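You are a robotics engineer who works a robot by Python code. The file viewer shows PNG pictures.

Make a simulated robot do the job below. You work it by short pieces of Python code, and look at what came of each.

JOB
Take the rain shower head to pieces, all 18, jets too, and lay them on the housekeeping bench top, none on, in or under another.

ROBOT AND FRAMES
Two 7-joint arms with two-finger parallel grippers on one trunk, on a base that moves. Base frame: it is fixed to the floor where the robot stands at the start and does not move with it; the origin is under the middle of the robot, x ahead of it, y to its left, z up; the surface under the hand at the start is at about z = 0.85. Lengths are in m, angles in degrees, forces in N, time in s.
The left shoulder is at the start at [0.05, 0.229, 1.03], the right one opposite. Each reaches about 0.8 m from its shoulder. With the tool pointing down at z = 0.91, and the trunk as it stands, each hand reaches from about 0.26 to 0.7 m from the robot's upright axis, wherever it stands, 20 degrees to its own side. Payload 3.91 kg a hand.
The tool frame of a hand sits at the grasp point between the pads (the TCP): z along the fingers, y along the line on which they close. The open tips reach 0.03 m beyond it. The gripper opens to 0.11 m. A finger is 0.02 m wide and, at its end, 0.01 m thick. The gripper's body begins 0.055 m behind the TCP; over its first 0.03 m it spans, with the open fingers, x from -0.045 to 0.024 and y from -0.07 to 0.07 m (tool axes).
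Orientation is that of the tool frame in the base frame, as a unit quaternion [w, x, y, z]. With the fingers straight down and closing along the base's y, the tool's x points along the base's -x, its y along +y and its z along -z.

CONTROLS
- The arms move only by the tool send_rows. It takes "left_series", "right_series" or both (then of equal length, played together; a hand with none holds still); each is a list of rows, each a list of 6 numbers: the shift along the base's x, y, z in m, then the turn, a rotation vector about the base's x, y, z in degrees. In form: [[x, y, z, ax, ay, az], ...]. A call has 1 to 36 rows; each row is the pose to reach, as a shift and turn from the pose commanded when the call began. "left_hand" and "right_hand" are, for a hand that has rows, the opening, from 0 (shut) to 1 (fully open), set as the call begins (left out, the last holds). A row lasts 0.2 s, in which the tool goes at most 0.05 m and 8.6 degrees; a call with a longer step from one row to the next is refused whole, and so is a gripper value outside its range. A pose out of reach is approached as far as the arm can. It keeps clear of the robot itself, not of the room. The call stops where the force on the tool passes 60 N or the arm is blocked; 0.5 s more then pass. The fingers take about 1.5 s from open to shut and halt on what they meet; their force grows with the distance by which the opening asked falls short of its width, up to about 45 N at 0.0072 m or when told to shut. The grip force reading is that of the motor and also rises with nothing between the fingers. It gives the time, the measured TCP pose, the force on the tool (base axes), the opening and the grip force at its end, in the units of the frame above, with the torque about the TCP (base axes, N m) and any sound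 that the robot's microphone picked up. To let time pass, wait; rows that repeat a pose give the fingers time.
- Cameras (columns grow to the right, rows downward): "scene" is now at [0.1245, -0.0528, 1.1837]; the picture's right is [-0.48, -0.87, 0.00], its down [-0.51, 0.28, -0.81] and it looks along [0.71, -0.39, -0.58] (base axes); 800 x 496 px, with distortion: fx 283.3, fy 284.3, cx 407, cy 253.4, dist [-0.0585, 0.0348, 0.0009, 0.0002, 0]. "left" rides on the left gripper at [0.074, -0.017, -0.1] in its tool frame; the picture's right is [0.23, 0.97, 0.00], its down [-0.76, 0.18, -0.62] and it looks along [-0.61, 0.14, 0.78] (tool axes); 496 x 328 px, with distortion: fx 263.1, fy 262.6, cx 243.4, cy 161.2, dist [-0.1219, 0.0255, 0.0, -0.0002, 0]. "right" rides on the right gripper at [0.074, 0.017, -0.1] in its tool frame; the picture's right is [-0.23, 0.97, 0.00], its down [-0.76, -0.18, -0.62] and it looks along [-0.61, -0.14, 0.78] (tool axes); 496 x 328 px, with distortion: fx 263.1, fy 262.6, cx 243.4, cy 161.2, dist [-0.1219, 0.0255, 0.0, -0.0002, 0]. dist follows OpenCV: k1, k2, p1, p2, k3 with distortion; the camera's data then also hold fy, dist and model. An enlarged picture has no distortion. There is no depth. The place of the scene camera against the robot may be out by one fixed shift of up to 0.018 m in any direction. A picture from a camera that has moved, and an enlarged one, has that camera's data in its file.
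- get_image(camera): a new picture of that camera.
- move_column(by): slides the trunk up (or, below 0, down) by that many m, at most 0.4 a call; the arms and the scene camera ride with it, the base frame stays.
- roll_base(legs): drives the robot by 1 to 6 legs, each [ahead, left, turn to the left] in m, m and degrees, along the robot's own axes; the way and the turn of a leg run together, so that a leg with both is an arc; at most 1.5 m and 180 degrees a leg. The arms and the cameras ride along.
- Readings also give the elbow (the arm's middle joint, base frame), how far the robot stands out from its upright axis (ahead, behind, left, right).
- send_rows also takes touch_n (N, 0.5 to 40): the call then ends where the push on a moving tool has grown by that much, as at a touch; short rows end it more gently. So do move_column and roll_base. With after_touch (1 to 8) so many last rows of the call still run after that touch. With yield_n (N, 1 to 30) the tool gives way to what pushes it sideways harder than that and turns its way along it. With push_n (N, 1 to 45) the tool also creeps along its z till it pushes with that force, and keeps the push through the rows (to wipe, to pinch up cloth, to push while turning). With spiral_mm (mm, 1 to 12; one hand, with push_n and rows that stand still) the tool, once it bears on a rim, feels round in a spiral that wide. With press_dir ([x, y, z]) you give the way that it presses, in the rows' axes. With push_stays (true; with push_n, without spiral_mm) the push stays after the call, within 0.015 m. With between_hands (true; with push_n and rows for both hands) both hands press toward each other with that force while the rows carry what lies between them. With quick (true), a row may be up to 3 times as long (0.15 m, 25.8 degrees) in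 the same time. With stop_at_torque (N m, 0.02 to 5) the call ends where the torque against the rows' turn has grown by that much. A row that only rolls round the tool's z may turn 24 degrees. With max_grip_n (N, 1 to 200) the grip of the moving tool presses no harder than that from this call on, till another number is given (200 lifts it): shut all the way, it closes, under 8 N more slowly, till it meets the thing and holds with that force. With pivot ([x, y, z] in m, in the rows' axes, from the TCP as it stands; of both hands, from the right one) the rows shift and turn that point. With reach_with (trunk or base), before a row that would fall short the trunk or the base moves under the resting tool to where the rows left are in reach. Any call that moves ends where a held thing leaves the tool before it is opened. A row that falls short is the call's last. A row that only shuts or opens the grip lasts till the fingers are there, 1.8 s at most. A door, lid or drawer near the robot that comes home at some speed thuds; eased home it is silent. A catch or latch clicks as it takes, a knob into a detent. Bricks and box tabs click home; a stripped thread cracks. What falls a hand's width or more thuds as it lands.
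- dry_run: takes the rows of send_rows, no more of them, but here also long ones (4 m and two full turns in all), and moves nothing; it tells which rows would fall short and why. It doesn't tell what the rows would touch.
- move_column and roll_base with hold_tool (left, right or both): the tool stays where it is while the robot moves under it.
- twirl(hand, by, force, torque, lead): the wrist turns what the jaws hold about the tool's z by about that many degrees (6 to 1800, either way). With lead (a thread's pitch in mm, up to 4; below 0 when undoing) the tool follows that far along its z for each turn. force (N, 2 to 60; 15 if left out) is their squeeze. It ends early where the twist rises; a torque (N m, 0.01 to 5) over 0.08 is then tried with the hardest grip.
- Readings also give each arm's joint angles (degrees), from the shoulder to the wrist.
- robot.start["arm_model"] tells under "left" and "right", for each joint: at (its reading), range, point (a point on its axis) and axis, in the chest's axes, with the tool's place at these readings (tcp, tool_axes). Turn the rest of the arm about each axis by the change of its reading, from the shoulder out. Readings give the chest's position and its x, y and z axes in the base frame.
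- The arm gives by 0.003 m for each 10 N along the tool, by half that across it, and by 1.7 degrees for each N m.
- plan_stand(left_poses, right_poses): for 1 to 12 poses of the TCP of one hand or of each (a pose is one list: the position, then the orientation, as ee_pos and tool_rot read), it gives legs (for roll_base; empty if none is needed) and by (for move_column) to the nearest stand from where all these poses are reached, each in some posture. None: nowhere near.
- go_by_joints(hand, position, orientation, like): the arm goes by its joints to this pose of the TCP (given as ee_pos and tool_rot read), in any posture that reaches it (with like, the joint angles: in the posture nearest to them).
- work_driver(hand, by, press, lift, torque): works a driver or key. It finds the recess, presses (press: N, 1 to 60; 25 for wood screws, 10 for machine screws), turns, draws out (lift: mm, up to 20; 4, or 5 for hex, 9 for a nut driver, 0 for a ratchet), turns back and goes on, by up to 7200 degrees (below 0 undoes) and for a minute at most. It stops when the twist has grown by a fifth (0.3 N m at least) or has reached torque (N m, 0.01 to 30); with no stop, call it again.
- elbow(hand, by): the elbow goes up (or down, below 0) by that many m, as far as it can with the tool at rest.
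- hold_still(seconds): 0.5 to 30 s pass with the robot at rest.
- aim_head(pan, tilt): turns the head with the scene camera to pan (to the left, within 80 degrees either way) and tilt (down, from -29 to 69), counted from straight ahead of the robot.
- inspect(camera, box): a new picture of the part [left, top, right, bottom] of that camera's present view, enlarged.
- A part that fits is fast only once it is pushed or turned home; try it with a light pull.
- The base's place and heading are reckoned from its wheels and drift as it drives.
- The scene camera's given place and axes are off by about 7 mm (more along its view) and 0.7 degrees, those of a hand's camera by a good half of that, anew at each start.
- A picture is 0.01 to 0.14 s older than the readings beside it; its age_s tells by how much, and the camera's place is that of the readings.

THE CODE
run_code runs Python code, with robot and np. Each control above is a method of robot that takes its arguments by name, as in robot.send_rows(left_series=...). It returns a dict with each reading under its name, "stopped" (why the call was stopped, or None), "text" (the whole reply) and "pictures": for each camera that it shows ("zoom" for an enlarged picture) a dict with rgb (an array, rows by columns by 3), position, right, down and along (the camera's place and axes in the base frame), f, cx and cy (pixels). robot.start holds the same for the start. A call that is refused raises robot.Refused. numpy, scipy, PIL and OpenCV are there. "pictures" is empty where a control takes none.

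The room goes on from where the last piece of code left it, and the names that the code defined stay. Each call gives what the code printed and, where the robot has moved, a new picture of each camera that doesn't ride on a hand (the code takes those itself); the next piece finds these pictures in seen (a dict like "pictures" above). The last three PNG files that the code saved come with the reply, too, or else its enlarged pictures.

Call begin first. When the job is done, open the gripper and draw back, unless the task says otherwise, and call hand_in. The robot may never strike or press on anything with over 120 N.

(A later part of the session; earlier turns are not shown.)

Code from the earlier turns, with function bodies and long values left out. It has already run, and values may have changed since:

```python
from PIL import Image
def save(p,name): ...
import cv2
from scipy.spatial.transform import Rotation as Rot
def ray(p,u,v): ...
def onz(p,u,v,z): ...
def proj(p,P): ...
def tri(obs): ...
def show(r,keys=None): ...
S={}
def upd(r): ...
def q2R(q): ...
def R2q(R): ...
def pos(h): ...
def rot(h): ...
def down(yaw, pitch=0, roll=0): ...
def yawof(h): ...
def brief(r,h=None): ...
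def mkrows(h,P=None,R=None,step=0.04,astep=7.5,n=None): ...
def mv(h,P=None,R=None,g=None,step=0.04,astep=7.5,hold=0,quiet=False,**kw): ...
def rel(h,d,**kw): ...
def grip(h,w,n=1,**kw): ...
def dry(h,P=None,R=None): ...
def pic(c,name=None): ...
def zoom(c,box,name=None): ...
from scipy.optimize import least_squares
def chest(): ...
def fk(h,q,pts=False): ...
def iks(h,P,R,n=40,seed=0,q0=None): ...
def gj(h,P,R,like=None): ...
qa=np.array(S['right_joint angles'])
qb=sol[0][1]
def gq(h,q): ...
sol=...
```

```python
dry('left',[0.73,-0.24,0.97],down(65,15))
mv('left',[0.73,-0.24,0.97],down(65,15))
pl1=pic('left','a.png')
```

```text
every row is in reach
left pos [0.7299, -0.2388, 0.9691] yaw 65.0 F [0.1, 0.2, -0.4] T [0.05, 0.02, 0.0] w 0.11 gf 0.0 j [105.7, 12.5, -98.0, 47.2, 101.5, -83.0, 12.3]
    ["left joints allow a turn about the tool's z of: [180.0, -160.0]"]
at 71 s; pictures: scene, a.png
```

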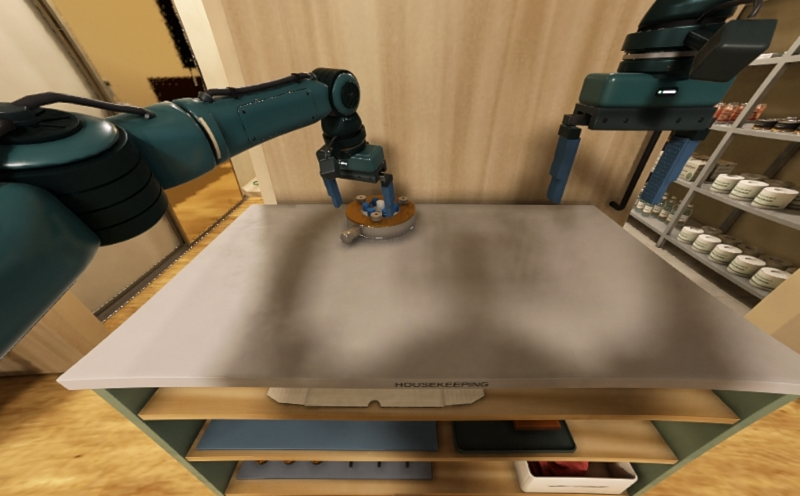

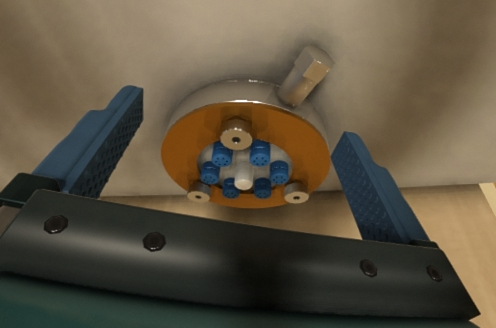

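```python
def flip(p):
    q=dict(p); H,W=p['rgb'].shape[:2]
    q['rgb']=p['rgb'][::-1,::-1].copy(); q['right']=-np.array(p['right']); q['down']=-np.array(p['down']); q['cx']=W-1-p['cx']; q['cy']=H-1-p['cy']
    if 'dist' in p: d=np.array(p['dist']).copy(); d[2:4]*=-1; q['dist']=d
    q['flipped']=True
    return q
def camnow(c):
    return pic(c)
def look(c,P,size,name=None,asp=1.5):
    # enlarged, upright view about world point P; size = width of view in m
    p=pic(c); H,W=p['rgb'].shape[:2]
    u,v=proj(p,P)[0]; d=np.linalg.norm(np.array(P)-p['position']); w=size/d*p['f']; hh=w/asp
    w=min(w,W);hh=min(hh,H)
    l=np.clip(u-w/2,0,W-w); t=np.clip(v-hh/2,0,H-hh)
    z=zoom(c,[l,t,l+w,t+hh])
    if c!='scene': z=flip(z)
    if name: save(z,name)
    return z
A=look('left',[0.76,-0.17,0.88],0.22,'a.png')
mv('left',[0.79,-0.24,0.97],down(100,15))
B=look('left',[0.76,-0.17,0.88],0.22,'b.png')
print(A['rgb'].shape)
```

```text
left pos [0.7905, -0.2417, 0.9708] yaw 100.1 F [-0.1, 0.0, -0.4] T [0.01, 0.01, -0.03] w 0.11 gf 0.1 j [106.6, -2.3, -103.1, 35.2, 99.1, -85.9, 49.5]
    ["left joints allow a turn about the tool's z of: [220.0, -120.0]"]
(324, 496, 3)
at 72 s; pictures: scene, a.png, b.png
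```

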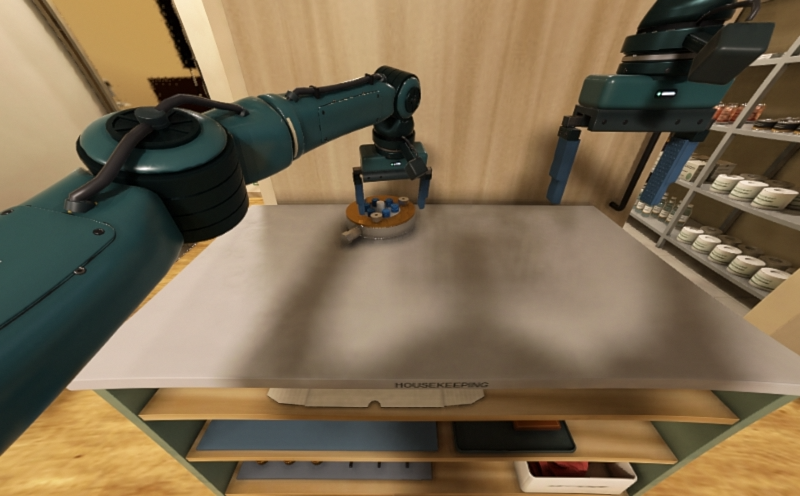

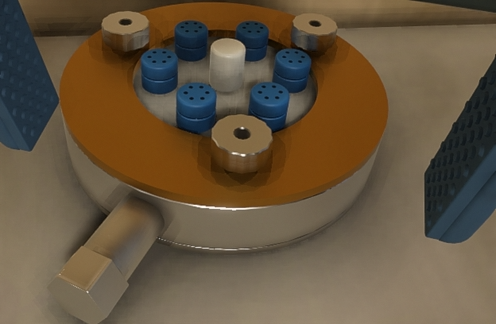

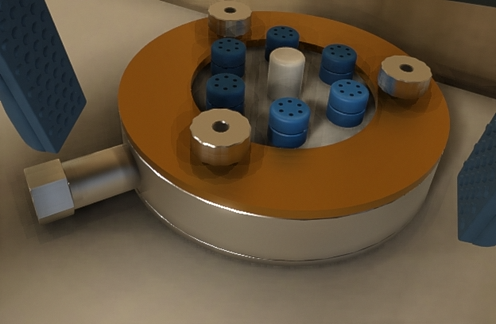

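```python
F=dict(n0=((241,133),(220,125)),n1=((125,21),(229,10)),n2=((315,22),(406,68)),jFL=((196,92),(224,81)),jFR=((269,91),(288,106)),jR=((291,56),(347,88)),jL=((159,56),(228,45)),knob=((227,46),(286,54)),
 hexA=((79,248),(59,158)),hexB=((111,259),(67,180)),hexC=((57,278),(26,166)),hexD=((88,291),(31,190)))
X={}
for k,(a,b) in F.items():
    X[k],e=tri([(A,*a),(B,*b)]); print(k,X[k],e)
c=(X['n0']+X['n1']+X['n2'])/3; print(c,[np.linalg.norm(X[k]-c) for k in('n0','n1','n2')])
for z in (0.885,0.89): print(onz(A,61,98,z),onz(A,388,100,z),onz(A,225,194,z))
```

```text
n0 [ 0.7524 -0.1846  0.9079] [0.0007, 0.0007]
n1 [ 0.7109 -0.0887  0.9083] [0.0012, 0.0012]
n2 [ 0.8166 -0.0992  0.9069] [0.0011, 0.0011]
jFL [ 0.7389 -0.153   0.9065] [0.0008, 0.0008]
jFR [ 0.7728 -0.1563  0.9059] [0.0009, 0.0009]
jR [ 0.7932 -0.1276  0.9046] [0.001, 0.001]
jL [ 0.7257 -0.1207  0.9057] [0.0011, 0.0011]
knob [ 0.7594 -0.1244  0.9118] [0.0007, 0.0007]
hexA [ 0.6852 -0.2106  0.8823] [0.0007, 0.0007]
hexB [ 0.6968 -0.2187  0.8824] [0.0017, 0.0017]
hexC [ 0.6781 -0.2229  0.8845] [0.0003, 0.0003]
hexD [ 0.6887 -0.2309  0.8839] [0.0015, 0.0015]
[ 0.76   -0.1241  0.9077] [np.float64(0.06090891502059436), np.float64(0.060489220237276625), np.float64(0.061880756173223195)]
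[ 0.6757 -0.1197  0.885 ] [ 0.8449 -0.1455  0.885 ] [ 0.7446 -0.1952  0.885 ]
[ 0.6766 -0.1262  0.89  ] [ 0.8406 -0.1513  0.89  ] [ 0.7434 -0.1994  0.89  ]
at 72 s; pictures: none, as the robot has not moved
```

```python
mv('left',[0.68,-0.36,0.97],down(87),g=0.0)
mv('left',[0.68,-0.36,0.905],down(87))
r=rel('left',[0,0,-0.04],step=0.003,touch_n=3)
rel('left',[0,0,0.06])
mv('right',[0.95,-0.38,0.905],down(87),g=0.0)
r=rel('right',[0,0,-0.04],step=0.003,touch_n=3)
rel('right',[0,0,0.08])
pl=pic('left','a.png'); pr=pic('right','b.png')
```

```text
left pos [0.6796, -0.3593, 0.971] yaw 86.8 F [0.5, 0.3, -0.7] T [-0.01, 0.0, -0.03] w 0.0001 gf 3.3 j [112.2, 29.1, -100.7, 79.2, 108.9, -93.9, 48.5]
    ["left joints allow a turn about the tool's z of: [220.0, -140.0]"]
left pos [0.6803, -0.3616, 0.904] yaw 86.8 F [0.1, 0.4, -0.5] T [0.01, 0.02, -0.04] w 0.0001 gf 34.6 j [106.9, 30.4, -103.9, 83.2, 105.1, -86.7, 50.1]
    ["left joints allow a turn about the tool's z of: [220.0, -130.0]"]
left pos [0.6804, -0.3598, 0.881] yaw 86.8 F [0.3, 0.4, 1.5] T [-0.01, 0.03, 0.0] w 0.0001 gf 34.5 j [104.4, 30.7, -104.4, 83.9, 103.1, -84.6, 50.7]
    ["left joints allow a turn about the tool's z of: [220.0, -120.0]", "stopped in row 11 (left hand): the force on the tool changed by as much as was asked; the commanded pose now lies on the row's line, as far along as the tool got"]
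left pos [0.6793, -0.3617, 0.94] yaw 86.8 F [0.3, 1.1, 0.2] T [0.0, -0.01, 0.02] w 0.0001 gf 34.4 j [109.1, 30.4, -100.6, 81.8, 106.3, -91.6, 49.8]
    ["left joints allow a turn about the tool's z of: [220.0, -140.0]"]
right pos [0.9483, -0.3783, 0.9058] yaw 86.9 F [0.3, 0.1, -0.4] T [-0.01, 0.0, -0.03] w 0.0003 gf 34.4 j [115.7, 23.3, -117.2, 82.2, 116.2, -78.6, 50.7]
    ["right joints allow a turn about the tool's z of: [130.0, -220.0]"]
right pos [0.9496, -0.3793, 0.8803] yaw 86.9 F [0.4, -0.6, 0.5] T [-0.04, -0.01, -0.01] w 0.0003 gf 35.1 j [113.7, 23.5, -118.7, 83.6, 114.5, -75.3, 51.6]
    ["right joints allow a turn about the tool's z of: [130.0, -220.0]", "stopped in row 11 (right hand): the force on the tool changed by as much as was asked; the commanded pose now lies on the row's line, as far along as the tool got"]
right pos [0.948, -0.3802, 0.9594] yaw 86.9 F [0.2, -0.4, -0.3] T [0.0, -0.03, -0.02] w 0.0003 gf 34.6 j [120.1, 23.1, -114.9, 80.0, 119.4, -84.3, 49.5]
    ["right joints allow a turn about the tool's z of: [140.0, -220.0]"]
at 83 s; pictures: scene, a.png, b.png
```

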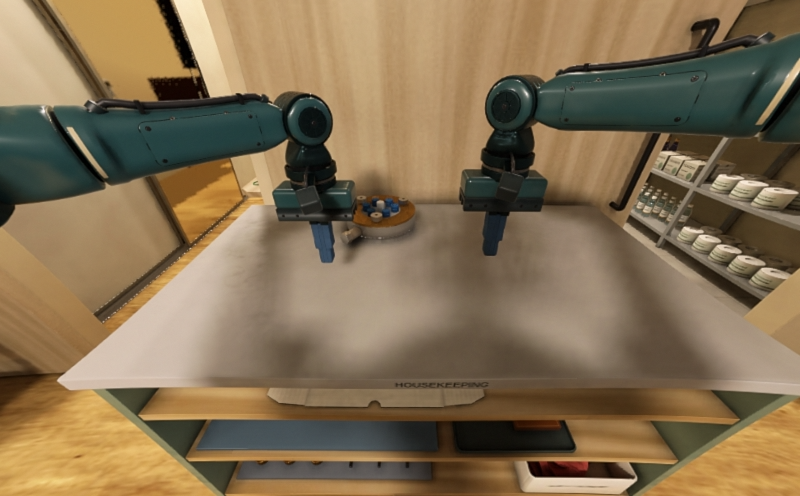

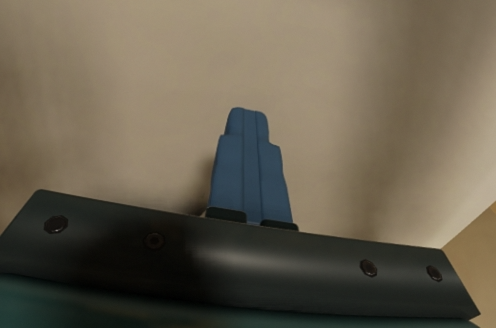

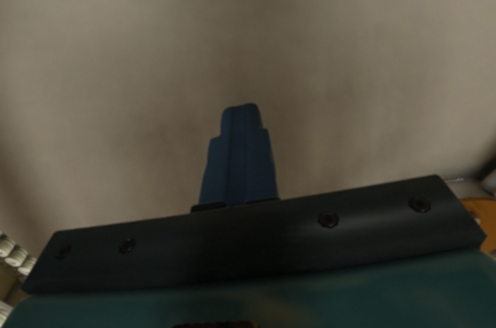

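```python
ZB=0.8505
mv('right',[1.08,-0.42,1.03],down(87),g=1.0,quiet=True)
C0=np.array([0.760,-0.124]); dI=np.array([-0.602,-0.799])
G=np.r_[C0+0.108*dI,0.886]
dry('left',G,down(53,15))
mv('left',G+[0,0,0.06]+np.r_[dI*0.015,0],down(53,15),g=0.06/0.11,hold=3)
A2=look('left',[0.70,-0.205,0.87],0.12,'a.png')
```

```text
every row is in reach
left pos [0.6854, -0.2229, 0.9487] yaw 52.9 F [0.9, -0.1, -0.2] T [0.0, 0.02, 0.0] w 0.0603 gf 0.0 j [101.7, 16.7, -94.4, 44.6, 100.1, -82.2, -6.4]
    ["left joints allow a turn about the tool's z of: [160.0, -180.0]"]
at 86 s; pictures: scene, a.png
```

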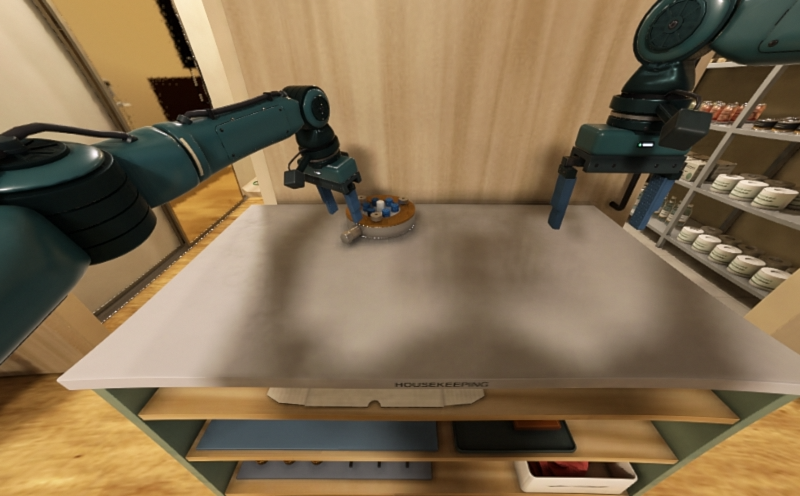

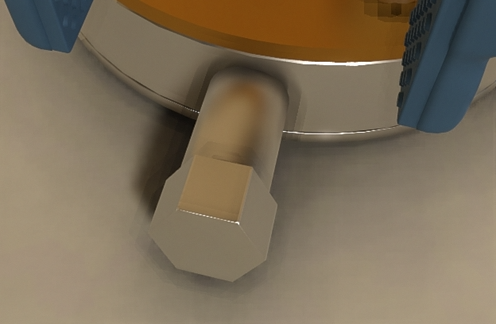

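```python
for k,uv in dict(hexA=(193,155),hexB=(252,165),hexD=(240,222),hexC=(178,210)).items():
    print(k,tri([(A,*F[k][0]),(B,*F[k][1]),(A2,*uv)]),onz(A2,*uv,0.881))
print(onz(A2,213,245,0.869),onz(A2,245,98,0.869))
```

```text
hexA (array([ 0.6846, -0.2095,  0.8814]), [0.0006, 0.0011, 0.0008]) [ 0.6845 -0.2082  0.881 ]
hexB (array([ 0.6961, -0.2172,  0.8812]), [0.0013, 0.0022, 0.0011]) [ 0.6959 -0.2158  0.881 ]
hexD (array([ 0.6876, -0.2294,  0.8821]), [0.0014, 0.0019, 0.0009]) [ 0.6875 -0.2279  0.881 ]
hexC (array([ 0.6767, -0.2213,  0.8824]), [0.001, 0.0006, 0.0007]) [ 0.6764 -0.2202  0.881 ]
[ 0.6834 -0.224   0.869 ] [ 0.7076 -0.1878  0.869 ]
at 86 s; pictures: none, as the robot has not moved
```

```python
dI=-np.array([np.cos(np.radians(54)),np.sin(np.radians(54))])
G=np.r_[np.array([0.686,-0.218])-dI*0.0150,0.886]
mv('left',G+[0,0,0.035],down(54,15),g=0.05/0.11,hold=2)
mv('left',G,down(54,15),step=0.004,touch_n=5)
A3=look('left',[0.70,-0.205,0.87],0.12,'a.png')
```

```text
left pos [0.6966, -0.2055, 0.9202] yaw 54.0 F [0.0, -0.3, -0.6] T [-0.02, 0.0, 0.04] w 0.0504 gf 0.1 j [98.3, 10.8, -94.1, 34.2, 99.2, -80.8, -10.0]
    ["left joints allow a turn about the tool's z of: [160.0, -180.0]"]
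left pos [0.6948, -0.2066, 0.8867] yaw 53.7 F [-0.2, -0.1, -0.1] T [0.03, 0.01, -0.02] w 0.0504 gf 0.1 j [95.0, 13.6, -93.9, 39.1, 97.5, -76.8, -8.1]
    ["left joints allow a turn about the tool's z of: [160.0, -180.0]"]
at 89 s; pictures: scene, a.png
```

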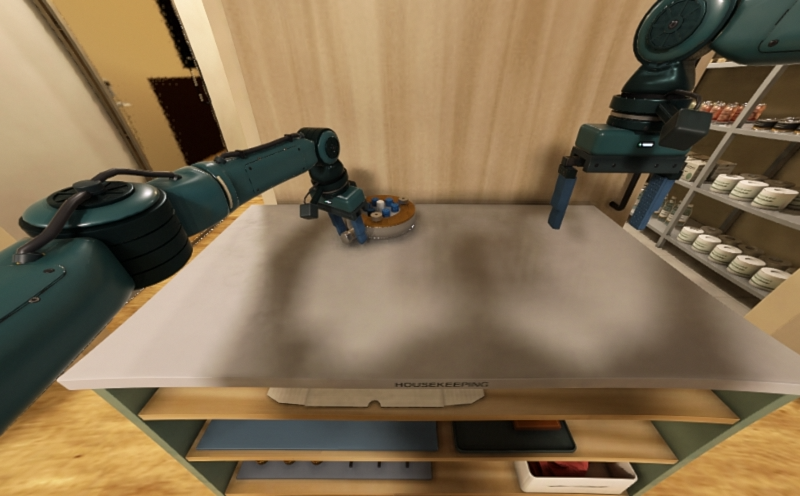

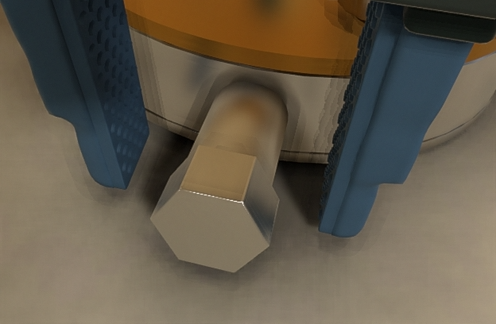

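```python
grip('left',0.0,max_grip_n=35)
A3=look('left',[0.70,-0.205,0.87],0.12,'a.png')
r=rel('left',np.r_[dI*0.02,0.001],step=0.003,touch_n=18)
```

```text
left pos [0.6955, -0.2067, 0.8864] yaw 53.7 F [4.8, 2.3, 0.0] T [-0.16, 0.06, -0.22] w 0.0215 gf 31.6 j [96.7, 13.3, -98.8, 39.1, 102.4, -75.1, -8.5]
    ["left joints allow a turn about the tool's z of: [160.0, -180.0]"]
left pos [0.6925, -0.2114, 0.8861] yaw 53.8 F [0.7, -1.1, -0.8] T [-0.07, -0.03, -0.09] w 0.0215 gf 31.2 j [97.0, 15.6, -98.7, 43.4, 101.5, -74.4, -6.4]
    ["left joints allow a turn about the tool's z of: [160.0, -180.0]", "stopped in row 5 (left hand): the force on the tool changed by as much as was asked; the commanded pose now lies on the row's line, as far along as the tool got"]
at 93 s; pictures: scene, a.png
```

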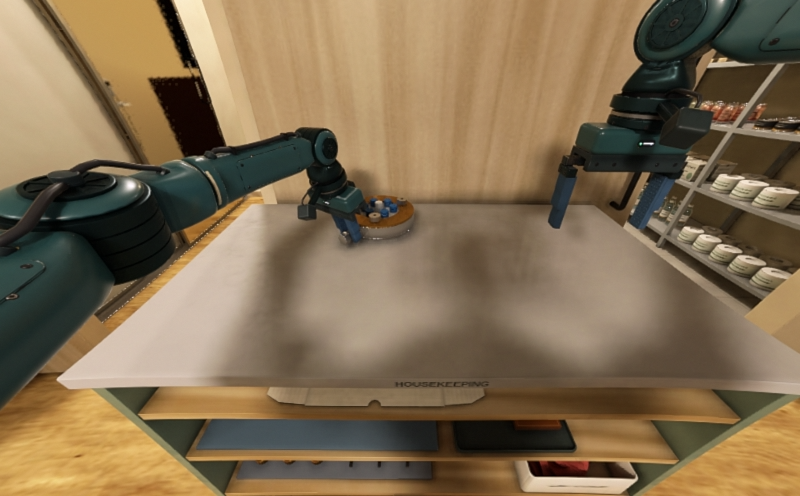

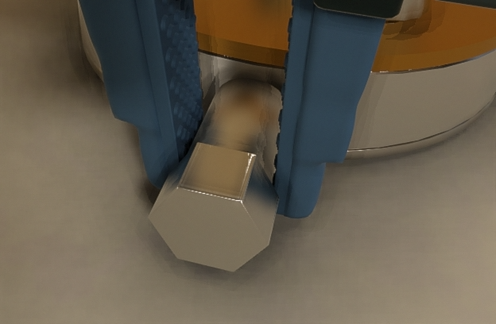

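```python
A4=look('left',[0.70-0.003,-0.205-0.0047,0.87],0.12,'a.png')
z=zoom('scene',[320,170,440,260],'b.png')
print(r['text'])
print(proj(z,[[0.8572,-0.1509,0.885]]))
```

```text
clock: 93.0
left_ee_pos: [0.6925, -0.2114, 0.8861]
left_tool_rot: [0.125, -0.448, 0.883, 0.061]
left_wrist_force: [0.7, -1.1, -0.8]
left_torque: [-0.07, -0.03, -0.09]
left_width: 0.0215
left_finger_force: 31.2
left_joint angles: [97.0, 15.6, -98.7, 43.4, 101.5, -74.4, -6.4]
left_elbow: [0.5286, -0.523, 1.0664]
right_ee_pos: [1.0788, -0.4217, 1.0283]
right_tool_rot: [0.002, -0.688, 0.725, 0.002]
right_wrist_force: [0.5, 0.1, -0.2]
right_torque: [-0.01, -0.02, 0.02]
right_width: 0.1096
right_finger_force: 0.0
right_joint angles: [131.1, 42.6, -116.3, 87.1, 118.6, -94.9, 39.0]
right_elbow: [1.2404, -0.6738, 1.1803]
left joints allow a turn about the tool's z of: [160.0, -180.0]
trunk travel left (down, up): [-0.25, 0.253]
robot x, y, heading: [0.8049, -0.8914, 87.2]
stands out: [0.709, 0.295, 0.358, 0.498]
chest position: [0.8039, -0.8901, 1.0305]
chest axes: [[0.0487, 0.9988, -0.0001], [-0.9988, 0.0487, 0.0], [0.0, 0.0001, 1.0]]
head pan, tilt: [0.1, 35.0]
stops so far: 1
stopped in row 5 (left hand): the force on the tool changed by as much as was asked; the commanded pose now lies on the row's line, as far along as the tool got
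[[595.6261 230.4351]]
at 93 s; pictures: a.png, b.png
```

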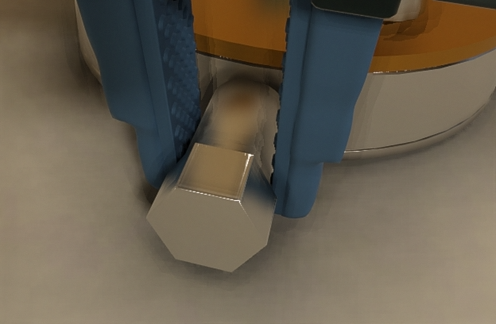

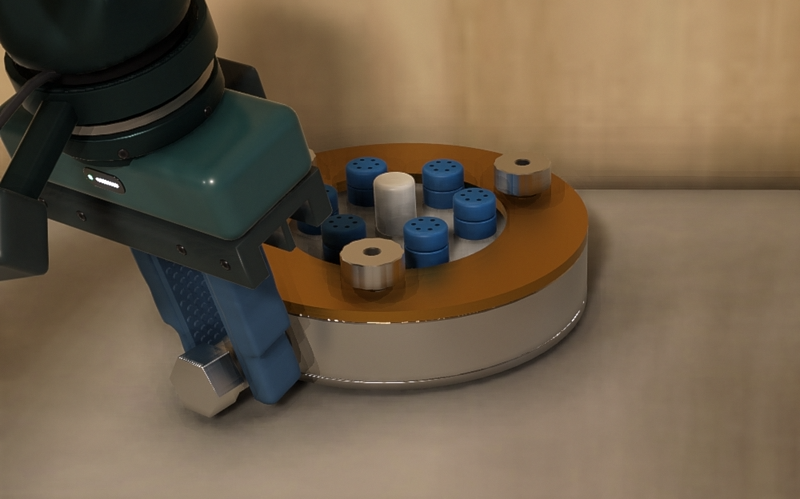

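```python
r=rel('left',np.r_[dI*0.03,0.001],step=0.003,touch_n=32,max_grip_n=200)
A4=look('left',pos('left')+[0.0045,0.002,-0.016],0.12,'a.png')
```

```text
left pos [0.6792, -0.2321, 0.8868] yaw 53.7 F [9.3, 10.9, -0.2] T [0.41, 0.08, 0.12] w 0.0214 gf 44.4 j [98.2, 23.3, -98.8, 56.7, 99.6, -72.8, -0.6]
    ["left joints allow a turn about the tool's z of: [170.0, -170.0]"]
at 96 s; pictures: scene, a.png
```

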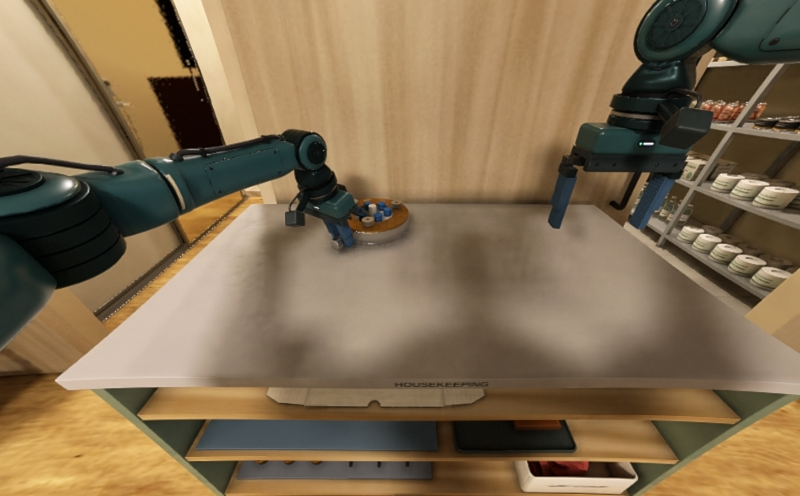

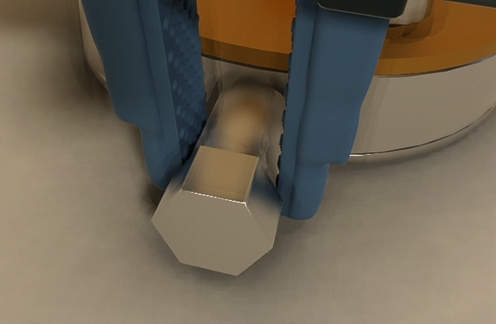

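```python
def path(h,poses,g=None,quiet=False,**kw):
    P0=pos(h);R_=rot(h)
    rows=[[float(x) for x in np.r_[np.array(P)-P0,(R*R_.inv()).as_rotvec(degrees=True)]] for P,R in poses]
    a={h+'_series':rows}
    if g is not None: a[h+'_hand']=float(g)
    r=upd(robot.send_rows(**a,**kw))
    if not quiet or r['stopped']: brief(r,h)
    return r
def uv_(a): return np.array([np.cos(np.radians(a)),np.sin(np.radians(a))])
th=53.7; c=pos('left')[:2]+0.105*uv_(th); z=pos('left')[2]
poses=[]
for i in range(30):
    th+=36/30; c=c-0.004*uv_(th)
    poses.append((np.r_[c-0.105*uv_(th),z],down(th,15)))
print(c)
r=path('left',poses,touch_n=25)
```

```text
[ 0.7055 -0.2599]
left pos [0.6991, -0.3631, 0.8888] yaw 89.8 F [-2.2, 15.6, 0.0] T [0.25, -0.05, -0.18] w 0.0214 gf 44.3 j [107.9, 32.7, -106.0, 97.1, 90.0, -75.8, 66.7]
    ["left joints allow a turn about the tool's z of: [230.0, -100.0]"]
at 102 s; pictures: scene
```

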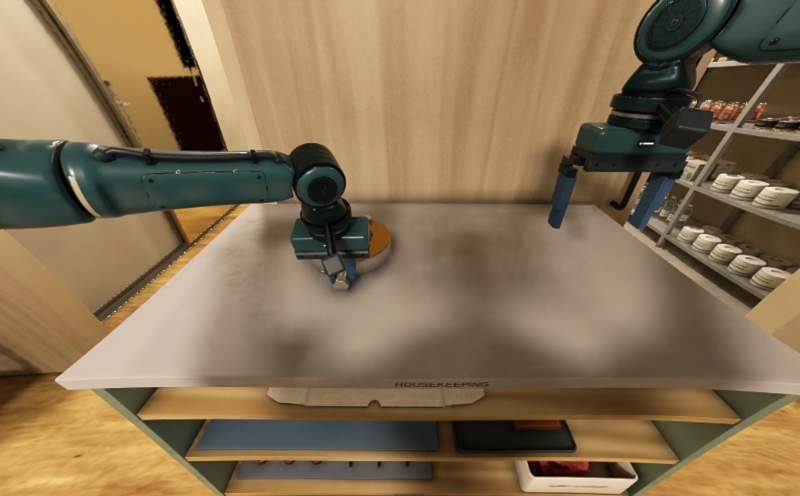

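```python
dry('left',pos('left')+[0,-0.10,0])
r=rel('left',[0.0,-0.098,-0.001],step=0.004,touch_n=25)
r=rel('left',[0.0,0.003,0],hold=1)
grip('left',0.055)
rel('left',[0,-0.005,0.085],step=0.015)
mv('left',[0.70,-0.38,0.98],down(90),g=1.0,hold=2)
pic('left','a.png')
```

```text
every row is in reach
left pos [0.7013, -0.459, 0.8904] yaw 90.0 F [-0.7, 18.2, 3.9] T [0.29, -0.14, 0.02] w 0.0214 gf 44.9 j [111.9, 38.6, -105.7, 119.4, 88.3, -77.7, 83.2]
    ["left joints allow a turn about the tool's z of: [250.0, -90.0]"]
left pos [0.7013, -0.459, 0.8904] yaw 90.0 F [1.8, 10.8, 3.2] T [0.38, -0.06, 0.03] w 0.0214 gf 44.5 j [111.8, 38.6, -105.8, 119.2, 88.3, -77.7, 83.0]
    ["left joints allow a turn about the tool's z of: [250.0, -90.0]"]
left pos [0.7013, -0.4586, 0.8906] yaw 90.0 F [-0.1, 0.2, 0.2] T [-0.03, 0.0, 0.0] w 0.0545 gf 0.2 j [111.7, 38.6, -105.7, 119.1, 88.3, -77.7, 83.0]
    ["left joints allow a turn about the tool's z of: [250.0, -90.0]"]
left pos [0.7007, -0.4661, 0.972] yaw 89.5 F [-1.4, -0.7, -0.5] T [0.0, -0.02, 0.0] w 0.0545 gf 0.1 j [119.4, 38.7, -99.0, 115.8, 100.4, -85.6, 78.3]
    ["left joints allow a turn about the tool's z of: [250.0, -90.0]"]
left pos [0.7007, -0.3827, 0.981] yaw 90.0 F [-0.3, 0.1, 0.3] T [0.01, 0.01, -0.01] w 0.1099 gf 0.0 j [112.8, 28.0, -98.4, 82.6, 109.7, -95.6, 56.8]
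    ["left joints allow a turn about the tool's z of: [230.0, -120.0]"]
at 112 s; pictures: scene, a.png
```

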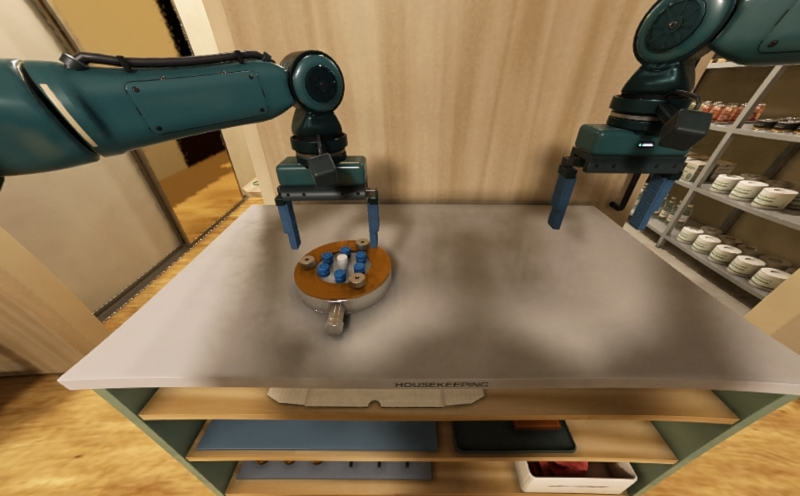

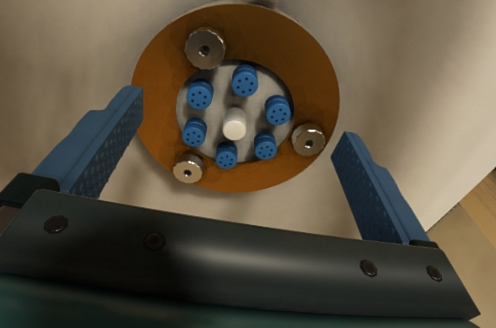

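```python
p=pic('left')
N0=[onz(p,*uv,0.907) for uv in ((204,50),(309,144),(189,173))]
print(N0,np.mean(N0,0))
Cc=np.mean(N0,0)
views=[]
def nutviews(h):
    out=[]
    for n in N0:
        out.append(look(h,n,0.05))
    return out
for yaw,z,off in ((90,0.985,0.0),(140,0.975,0.0),(190,0.99,0.0),(40,0.975,0.0),(-10,0.99,0.0),(-55,0.98,0.0),(60,1.05,0.02),(110,0.96,0.01)):
    mv('left',np.r_[Cc[:2]+off*uv_(yaw),z],down(yaw),hold=3,quiet=True)
    views.append(nutviews('left'))
def sheet(ims,cols,name,sc=1.0):
    ims=[cv2.resize(i['rgb'] if isinstance(i,dict) else i,None,fx=sc,fy=sc,interpolation=cv2.INTER_AREA if sc<1 else cv2.INTER_CUBIC) for i in ims]
    H=max(i.shape[0] for i in ims);W=max(i.shape[1] for i in ims); rows=-(-len(ims)//cols)
    o=np.zeros((H*rows,W*cols,3),np.uint8)
    for k,i in enumerate(ims): o[(k//cols)*H:(k//cols)*H+i.shape[0],(k%cols)*W:(k%cols)*W+i.shape[1]]=i
    Image.fromarray(o).save(name)
sheet([v for vs in views for v in vs],6,'a.png',0.5)
brief(upd(robot.hold_still(seconds=0.5)),'left')
```

```text
[array([ 0.7319, -0.4047,  0.907 ]), array([ 0.6378, -0.3497,  0.907 ]), array([ 0.7302, -0.2969,  0.907 ])] [ 0.7    -0.3504  0.907 ]
left pos [0.6957, -0.3415, 0.9606] yaw 110.2 F [0.2, -0.1, -0.1] T [-0.01, 0.01, -0.01] w 0.1099 gf 0.0 j [111.1, 24.5, -102.0, 72.4, 109.0, -93.0, 69.3]
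at 133 s; pictures: scene, a.png
```

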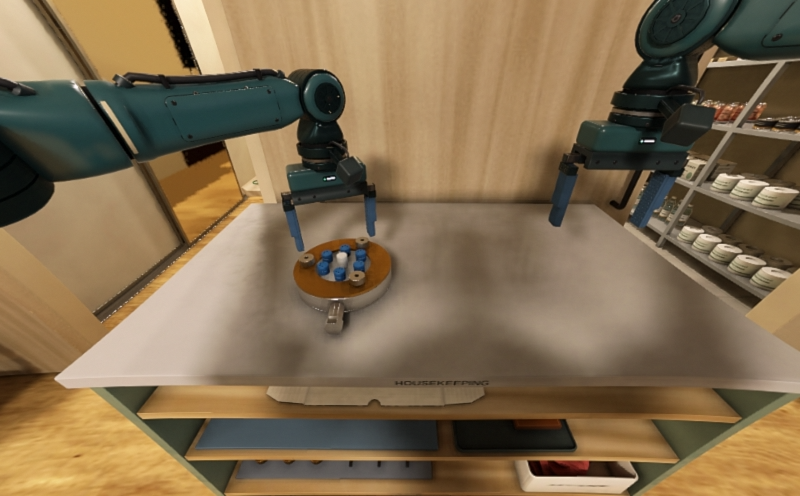

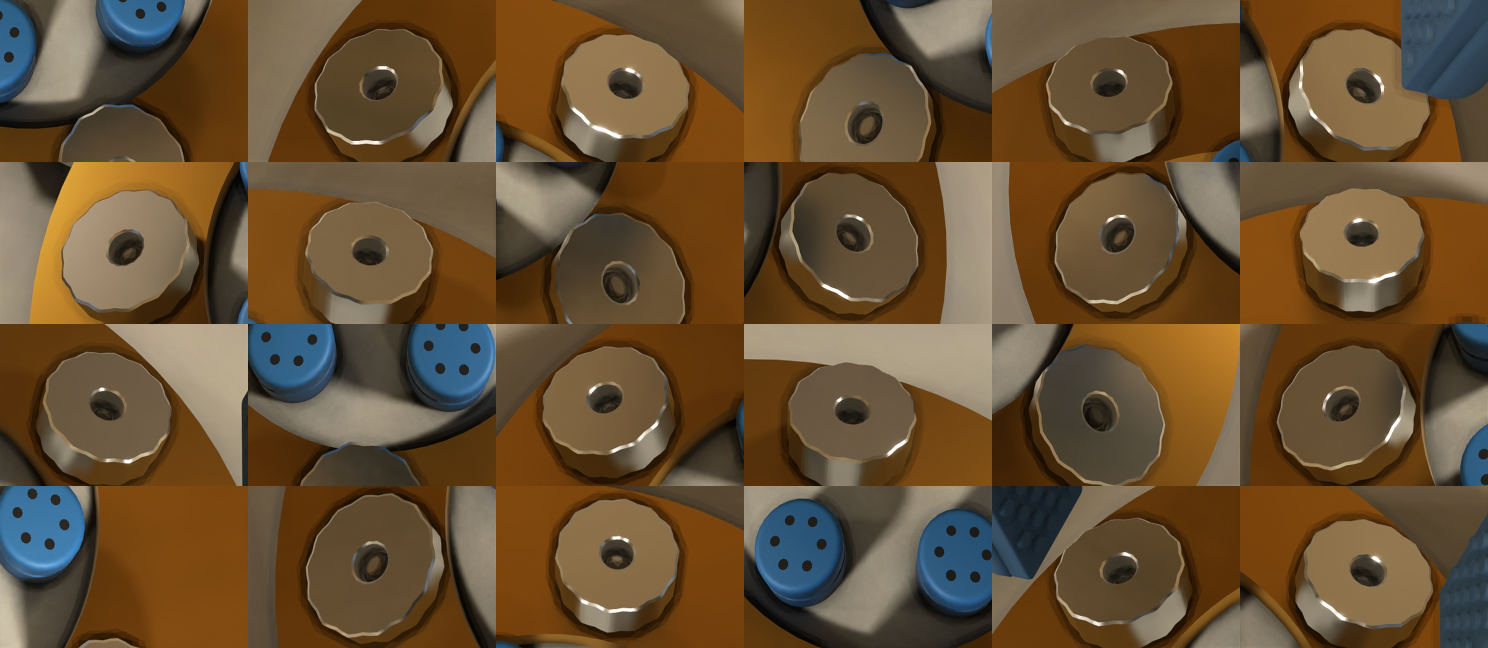

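```python
flat=[v for vs in views for v in vs]
pts={1:(379,83),2:(625,83),3:(864,125),4:(1108,82),5:(1364,86),6:(125,247),7:(370,250),8:(620,283),9:(854,233),10:(1118,234),11:(1361,232),12:(107,404),14:(604,398),15:(852,409),16:(1100,411),17:(1341,406),19:(370,564),20:(617,553),22:(1120,569),23:(1368,570)}
Ht=max(int(round(v['rgb'].shape[0]*0.5)) for v in flat); print(Ht)
obs=[(k%3,flat[k],((u-(k%6)*248)*2+.5,(v-(k//6)*Ht)*2+.5)) for k,(u,v) in pts.items()]
def corr(p,x):
    q=dict(p); Rt=p['R'].as_matrix(); dR=Rt@Rot.from_rotvec(x[3:6]).as_matrix()@Rt.T
    q['position']=np.array(p['position'])+Rt@x[:3]
    for k in('right','down','along'): q[k]=dR@np.array(p[k])
    return q
def res(x):
    o=[]
    for i,p,uv in obs:
        q=corr(p,x); O,d=ray(q,*uv); X=x[6+3*i:9+3*i]; e=(X-O)-d*(d@(X-O)); o+=list(e/0.0004)
    return np.r_[o,x[:3]/0.003,x[3:6]/0.006]
s=least_squares(res,np.r_[np.zeros(6),np.ravel(N0)],x_scale=0.001)
print(s.x[:3],np.degrees(s.x[3:6]),s.x[6:].reshape(3,3)); print(np.linalg.norm(s.fun[:-6].reshape(-1,3),axis=1)*0.4)
print(np.sqrt(np.diag(np.linalg.inv(s.jac.T@s.jac))))
CAL={'left':s.x[:6].copy(),'right':np.zeros(6)}
NUT=s.x[6:].reshape(3,3); Cc=NUT.mean(0); print(Cc,np.linalg.norm(NUT-Cc,axis=1))
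```

```text
162
[-0.0004 -0.0006  0.0005] [ 0.1256  0.0139 -0.0133] [[ 0.7325 -0.4037  0.9047]
 [ 0.6384 -0.3489  0.9042]
 [ 0.7329 -0.294   0.9035]]
[1.1267 1.0201 1.0819 1.3996 0.8159 0.5131 0.8578 0.5807 0.6918 0.6489
 0.7128 0.455  0.3593 0.407  0.4789 0.7162 0.2965 0.0924 0.4647 0.2837]
[0.0011 0.0008 0.003  0.0032 0.0034 0.0056 0.0004 0.0005 0.0033 0.0006
 0.0004 0.0033 0.0004 0.0005 0.0033]
[ 0.7013 -0.3489  0.9041] [0.0631 0.0629 0.0633]
at 133 s; pictures: none, as the robot has not moved
```

```python
mv('left',np.r_[NUT[1][:2],0.965],down(87),g=0.0,hold=6,max_grip_n=10)
mv('left',np.r_[NUT[1][:2],0.945],down(87),quiet=True)
r=rel('left',[0,0,-0.02],step=0.0015,touch_n=2.5)
rel('left',[0,0,0.04],quiet=True)
mv('left',np.r_[Cc[:2]+[-0.10,0.0],0.97],down(20,20),g=1.0,quiet=True)
dry('left',np.r_[Cc[:2]+[-0.11,-0.03],0.92],down(20,40))
```

```text
left pos [0.6375, -0.3483, 0.9638] yaw 86.8 F [0.3, 0.5, -0.7] T [0.0, -0.02, 0.02] w 0.0743 gf 0.1 j [111.3, 33.4, -100.8, 77.9, 107.1, -95.0, 43.2]
    ["left joints allow a turn about the tool's z of: [210.0, -130.0]"]
left pos [0.639, -0.3483, 0.9306] yaw 87.2 F [-1.5, -0.4, 0.2] T [-0.04, 0.0, 0.02] w 0.0252 gf 9.7 j [108.9, 34.2, -102.8, 80.4, 105.5, -90.9, 44.6]
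    ["left joints allow a turn about the tool's z of: [210.0, -130.0]", "stopped in row 13 (left hand): the force on the tool changed by as much as was asked; the commanded pose now lies on the row's line, as far along as the tool got"]
left pos [0.6397, -0.3507, 0.9555] yaw 87.2 F [-0.1, -0.1, 0.1] T [-0.01, 0.01, 0.02] w 0.0202 gf 0.0 j [110.3, 33.6, -100.8, 78.9, 106.3, -94.0, 44.2]
    ["left joints allow a turn about the tool's z of: [210.0, -130.0]", 'stopped in row 2 (left hand): the held thing left the tool; the commanded pose is now the measured one']
every row is in reach
at 143 s; pictures: scene
```

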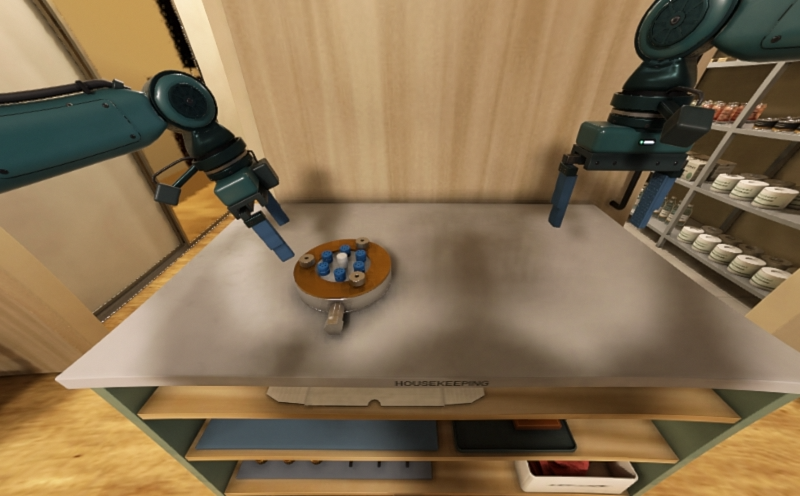

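```python
_look=look
def look(c,P,size,name=None,asp=1.5):
    z=_look(c,P,size,None,asp)
    if c!='scene': z=corr(z,CAL[c])
    if name: save(z,name)
    return z
mv('left',np.r_[Cc[:2]+[-0.10,-0.03],0.92],down(20,40),g=1.0,hold=2,max_grip_n=200)
V1=look('left',np.r_[Cc[:2],0.89],0.17,'a.png')
V2=look('left',NUT[1]-[0,0,0.01],0.055,'b.png')
V3=look('left',np.r_[Cc[:2]+[-0.015,-0.02],0.895],0.07,'c.png')
```

```text
left pos [0.6003, -0.3785, 0.9188] yaw 20.1 F [0.6, -0.6, -0.4] T [-0.04, 0.0, 0.0] w 0.1096 gf 0.1 j [91.4, 64.6, -85.2, 100.5, 114.3, -62.3, -35.4]
    ["left joints allow a turn about the tool's z of: [140.0, -210.0]"]
at 144 s; pictures: scene, a.png, b.png, c.png
```

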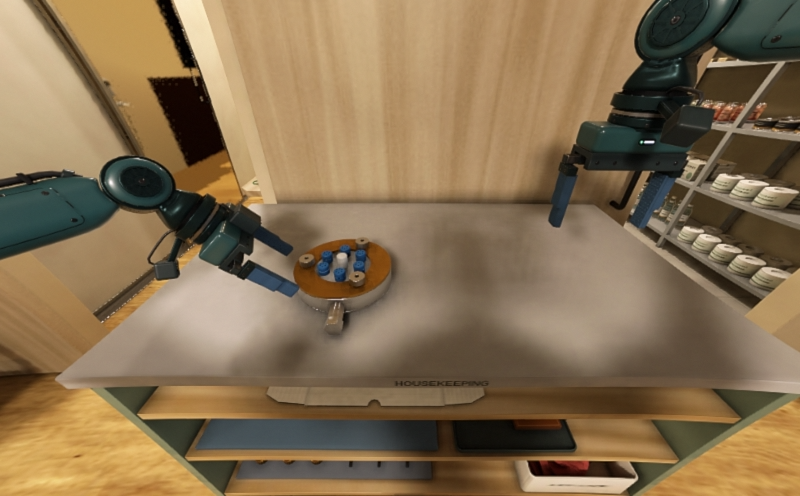

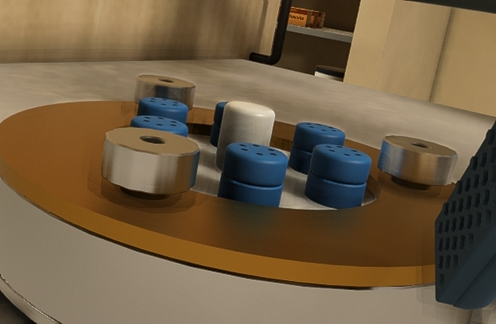

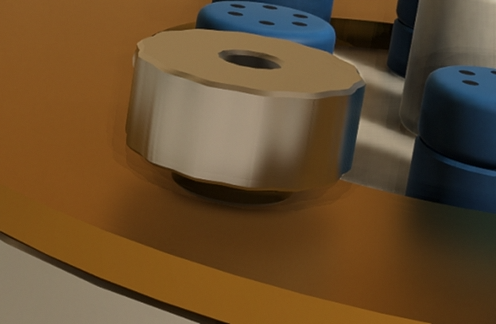

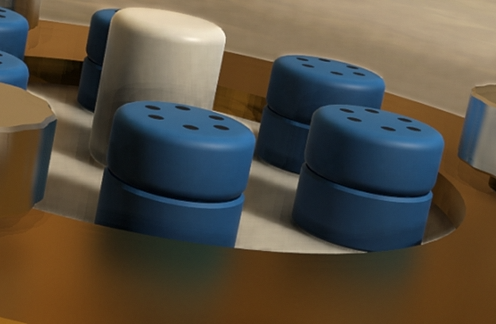

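```python
def zat(p,u,v,xy):
    o,d=ray(p,u,v); t=(np.array(xy)-o[:2])@d[:2]/(d[:2]@d[:2]); X=o+t*d; return X[2],np.linalg.norm(X[:2]-xy)
print('nut top',zat(V2,251,60,NUT[1][:2]),zat(V1,152,140,NUT[1][:2]),zat(V1,417,144,NUT[0][:2]),zat(V1,166,80,NUT[2][:2]))
print('knob top',zat(V3,168,20,Cc[:2]))
mv('left',np.r_[Cc[:2]+0.04*uv_(87),0.975],down(87),hold=3,quiet=True)
T1=look('left',np.r_[Cc[:2],0.90],0.15,'a.png')
mv('left',np.r_[Cc[:2]+0.04*uv_(-20),0.975],down(-20),hold=3,quiet=True)
T2=look('left',np.r_[Cc[:2],0.90],0.15,'b.png')
```

```text
nut top (np.float64(0.9056750723181152), np.float64(0.0002129519931370994)) (np.float64(0.9055070765545548), np.float64(0.00011581063998615288)) (np.float64(0.9048721642640608), np.float64(0.001121718322083781)) (np.float64(0.9047441263510594), np.float64(0.0006143428493597655))
knob top (np.float64(0.908994068064051), np.float64(4.8844950205692065e-05))
at 150 s; pictures: scene, a.png, b.png
```

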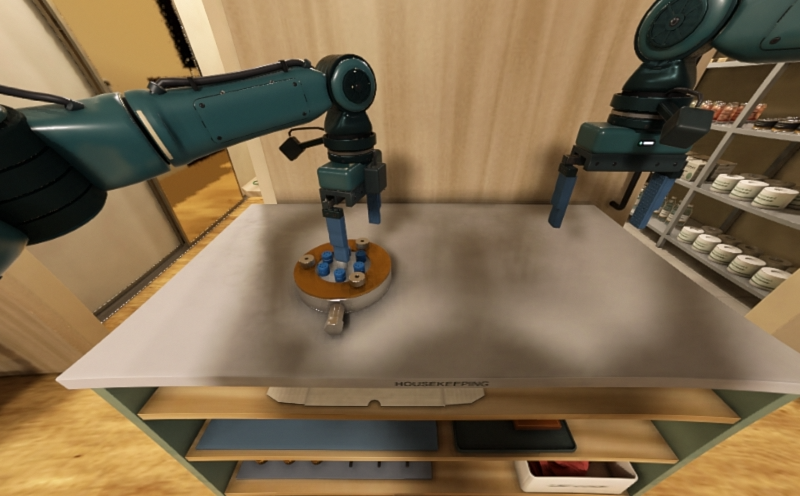

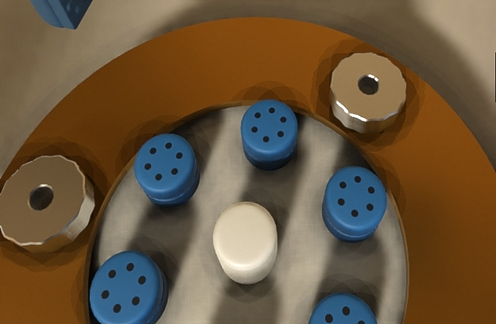

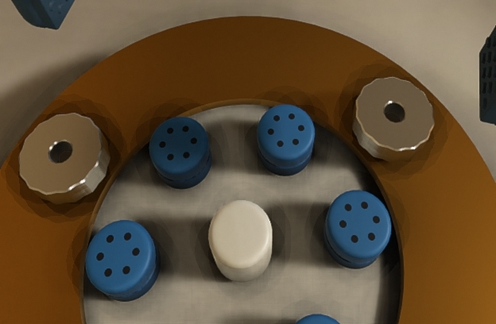

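```python
print(tri([(T1,355,196),(T2,178,143)]),tri([(T1,269,125),(T2,119,253)]))
J={}
for a,(p,uv) in {90:(T1,(269,125)),150:(T1,(165,161)),30:(T1,(355,196)),210:(T1,(126,287)),31:(T2,(178,143)),-30:(T2,(285,130)),-90:(T2,(357,222)),91:(T2,(119,253))}.items():
    X=onz(p,*uv,0.903); J[a]=X; d=X[:2]-Cc[:2]; print(a,X,np.linalg.norm(d),np.degrees(np.arctan2(d[1],d[0])))
print(onz(T1,244,232,0.909),onz(T2,240,231,0.909))
print(zat(V3,185,117,J[210][:2]),zat(V3,380,118,J[-90][:2]),zat(V3,328,66,J[-30][:2]))
j=J[210][:2]; o=V3['position'][:2]; f=(o-j)/np.linalg.norm(o-j)
print('groove',zat(V3,168,198,j+0.009*f))
j=J[-90][:2]; f=(o-j)/np.linalg.norm(o-j)
print('groove',zat(V3,365,190,j+0.009*f),'plate',zat(V3,358,250,j+0.009*f))
j=NUT[1][:2]; f=(o-j)/np.linalg.norm(o-j)
print('nut bottom',zat(V2,236,188,j+0.013*f),'collar bottom',zat(V2,230,203,j+0.007*f))
print('jet dia',np.linalg.norm(onz(T2,326,222,0.902)-onz(T2,391,222,0.902)),'knob',np.linalg.norm(onz(T2,208,235,0.908)-onz(T2,273,235,0.908)))
```

```text
(array([ 0.7328, -0.3298,  0.8962]), [0.0005, 0.0005]) (array([ 0.7014, -0.3117,  0.8965]), [0.0004, 0.0004])
90 [ 0.7018 -0.3147  0.903 ] 0.03421810097361953 89.08077881418559
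150 [ 0.6715 -0.332   0.903 ] 0.0342522153716941 150.4181460683493
30 [ 0.732  -0.3323  0.903 ] 0.034914226410631855 28.411115436425057
210 [ 0.6715 -0.3672  0.903 ] 0.03497888492848167 -148.37272700968532
31 [ 0.7304 -0.3302  0.903 ] 0.03454007603715073 32.63981761713392
-30 [ 0.7304 -0.3653  0.903 ] 0.03344325651644876 -29.514445569497884
-90 [ 0.6999 -0.3826  0.903 ] 0.03373894747087087 -92.41609633269381
91 [ 0.7002 -0.3127  0.903 ] 0.036161303977148576 91.70573410221463
[ 0.7014 -0.3492  0.909 ] [ 0.7004 -0.3479  0.909 ]
(np.float64(0.9026456091762262), np.float64(0.0009001939964121586)) (np.float64(0.9029733830523153), np.float64(0.002215830838755925)) (np.float64(0.9024508457938144), np.float64(0.0014931603831786005))
groove (np.float64(0.8938527155505486), np.float64(0.0010580718955221216))
groove (np.float64(0.8943392204156415), np.float64(0.0022366962438137555)) plate (np.float64(0.8855167764793364), np.float64(0.0030745629903387757))
nut bottom (np.float64(0.8949694190237396), np.float64(0.0006815073543967182)) collar bottom (np.float64(0.8910341832001992), np.float64(0.00030615451587909893))
jet dia 0.019452442311151667 knob 0.018517605045636813
at 150 s; pictures: none, as the robot has not moved
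```

```python
from scipy import ndimage as ndi
Cc=np.array([0.701,-0.349,0.905])
def jetfind(p,X,z=None):
    z=X[2] if z is None else z
    im=p['rgb'].astype(float); blue=(im[...,2]>im[...,0]*1.35+6)
    blue=ndi.binary_opening(blue,iterations=2)
    holes=ndi.binary_fill_holes(blue)&~blue
    lab,n=ndi.label(holes); C=[]
    for i in range(1,n+1):
        m=lab==i
        if m.sum()<8: continue
        v,u=ndi.center_of_mass(m); Y=onz(p,u,v,z)
        if np.linalg.norm(Y[:2]-X[:2])<0.011 and im[m].mean()<70: C.append(Y)
    C=np.array(C)
    if len(C)<4: return None,len(C)
    A_=np.c_[2*C[:,:2],np.ones(len(C))]; s=np.linalg.lstsq(A_,(C[:,:2]**2).sum(1),rcond=None)[0]
    return np.r_[s[:2],z],(len(C),round(float(np.sqrt(s[2]+s[0]**2+s[1]**2)),5))
def mark(p,Ps,name=None,col=(255,0,0)):
    im=p['rgb'].copy()
    for u,v in proj(p,np.array(Ps)): cv2.drawMarker(im,(int(round(u)),int(round(v))),col,cv2.MARKER_CROSS,9,1)
    if name: Image.fromarray(im).save(name)
    return im
JET={a:np.r_[Cc[:2]+0.0345*uv_(a),0.9028] for a in (-90,-30,30,90,150,210)}
mv('left',np.r_[JET[-90][:2],0.955],down(0),g=0.025/0.11,hold=8)
p=look('left',JET[-90],0.07)
X,info=jetfind(p,JET[-90]); print(X,info,X-pos('left'))
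tips=[pos('left')+rot('left').apply([sx*0.01,sy*0.0125,0.03]) for sx in(-1,1) for sy in(-1,1)]
mark(p,[X]+tips,'a.png')
```

```text
left pos [0.6993, -0.3835, 0.9537] yaw 0.1 F [0.0, 0.3, -0.3] T [0.02, -0.01, 0.0] w 0.0247 gf 0.0 j [106.7, 29.6, -93.6, 85.5, 104.2, -95.8, -30.9]
    ["left joints allow a turn about the tool's z of: [140.0, -220.0]"]
[ 0.7021 -0.3832  0.9028] (6, 0.00505) [ 0.0028  0.0003 -0.0509]
at 153 s; pictures: scene, a.png
```

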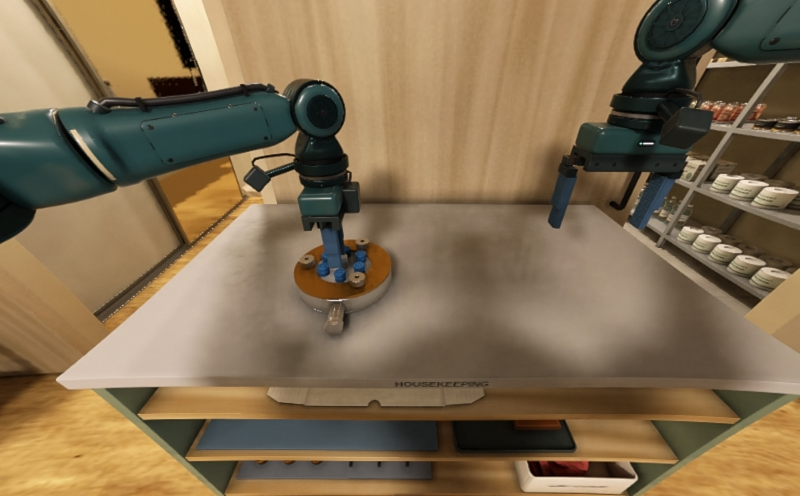

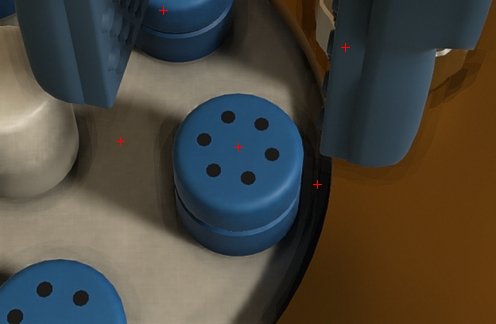

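```python
mv('left',np.r_[X[:2],0.9405],down(0),step=0.005,hold=3)
p=look('left',JET[-90],0.07)
X,info=jetfind(p,JET[-90]); print(X,info,X-pos('left'))
tips=[pos('left')+rot('left').apply([sx*0.01,sy*0.0125,0.03]) for sx in(-1,1) for sy in(-1,1)]
mark(p,[X]+tips,'a.png')
z=look('scene',pos('left')+[0.01,0,-0.02],0.13,'b.png')
z=look('scene',pos('right')+[-0.04,0,0.0],0.13,'c.png')
```

```text
left pos [0.7051, -0.3836, 0.9406] yaw 0.1 F [0.2, 0.2, 0.2] T [0.0, -0.02, -0.03] w 0.0247 gf 0.1 j [105.5, 29.4, -94.0, 86.1, 103.3, -94.7, -30.3]
    ["left joints allow a turn about the tool's z of: [140.0, -220.0]"]
[ 0.7022 -0.383   0.9028] (6, 0.00507) [-0.0029  0.0006 -0.0378]
at 154 s; pictures: scene, a.png, b.png, c.png
```

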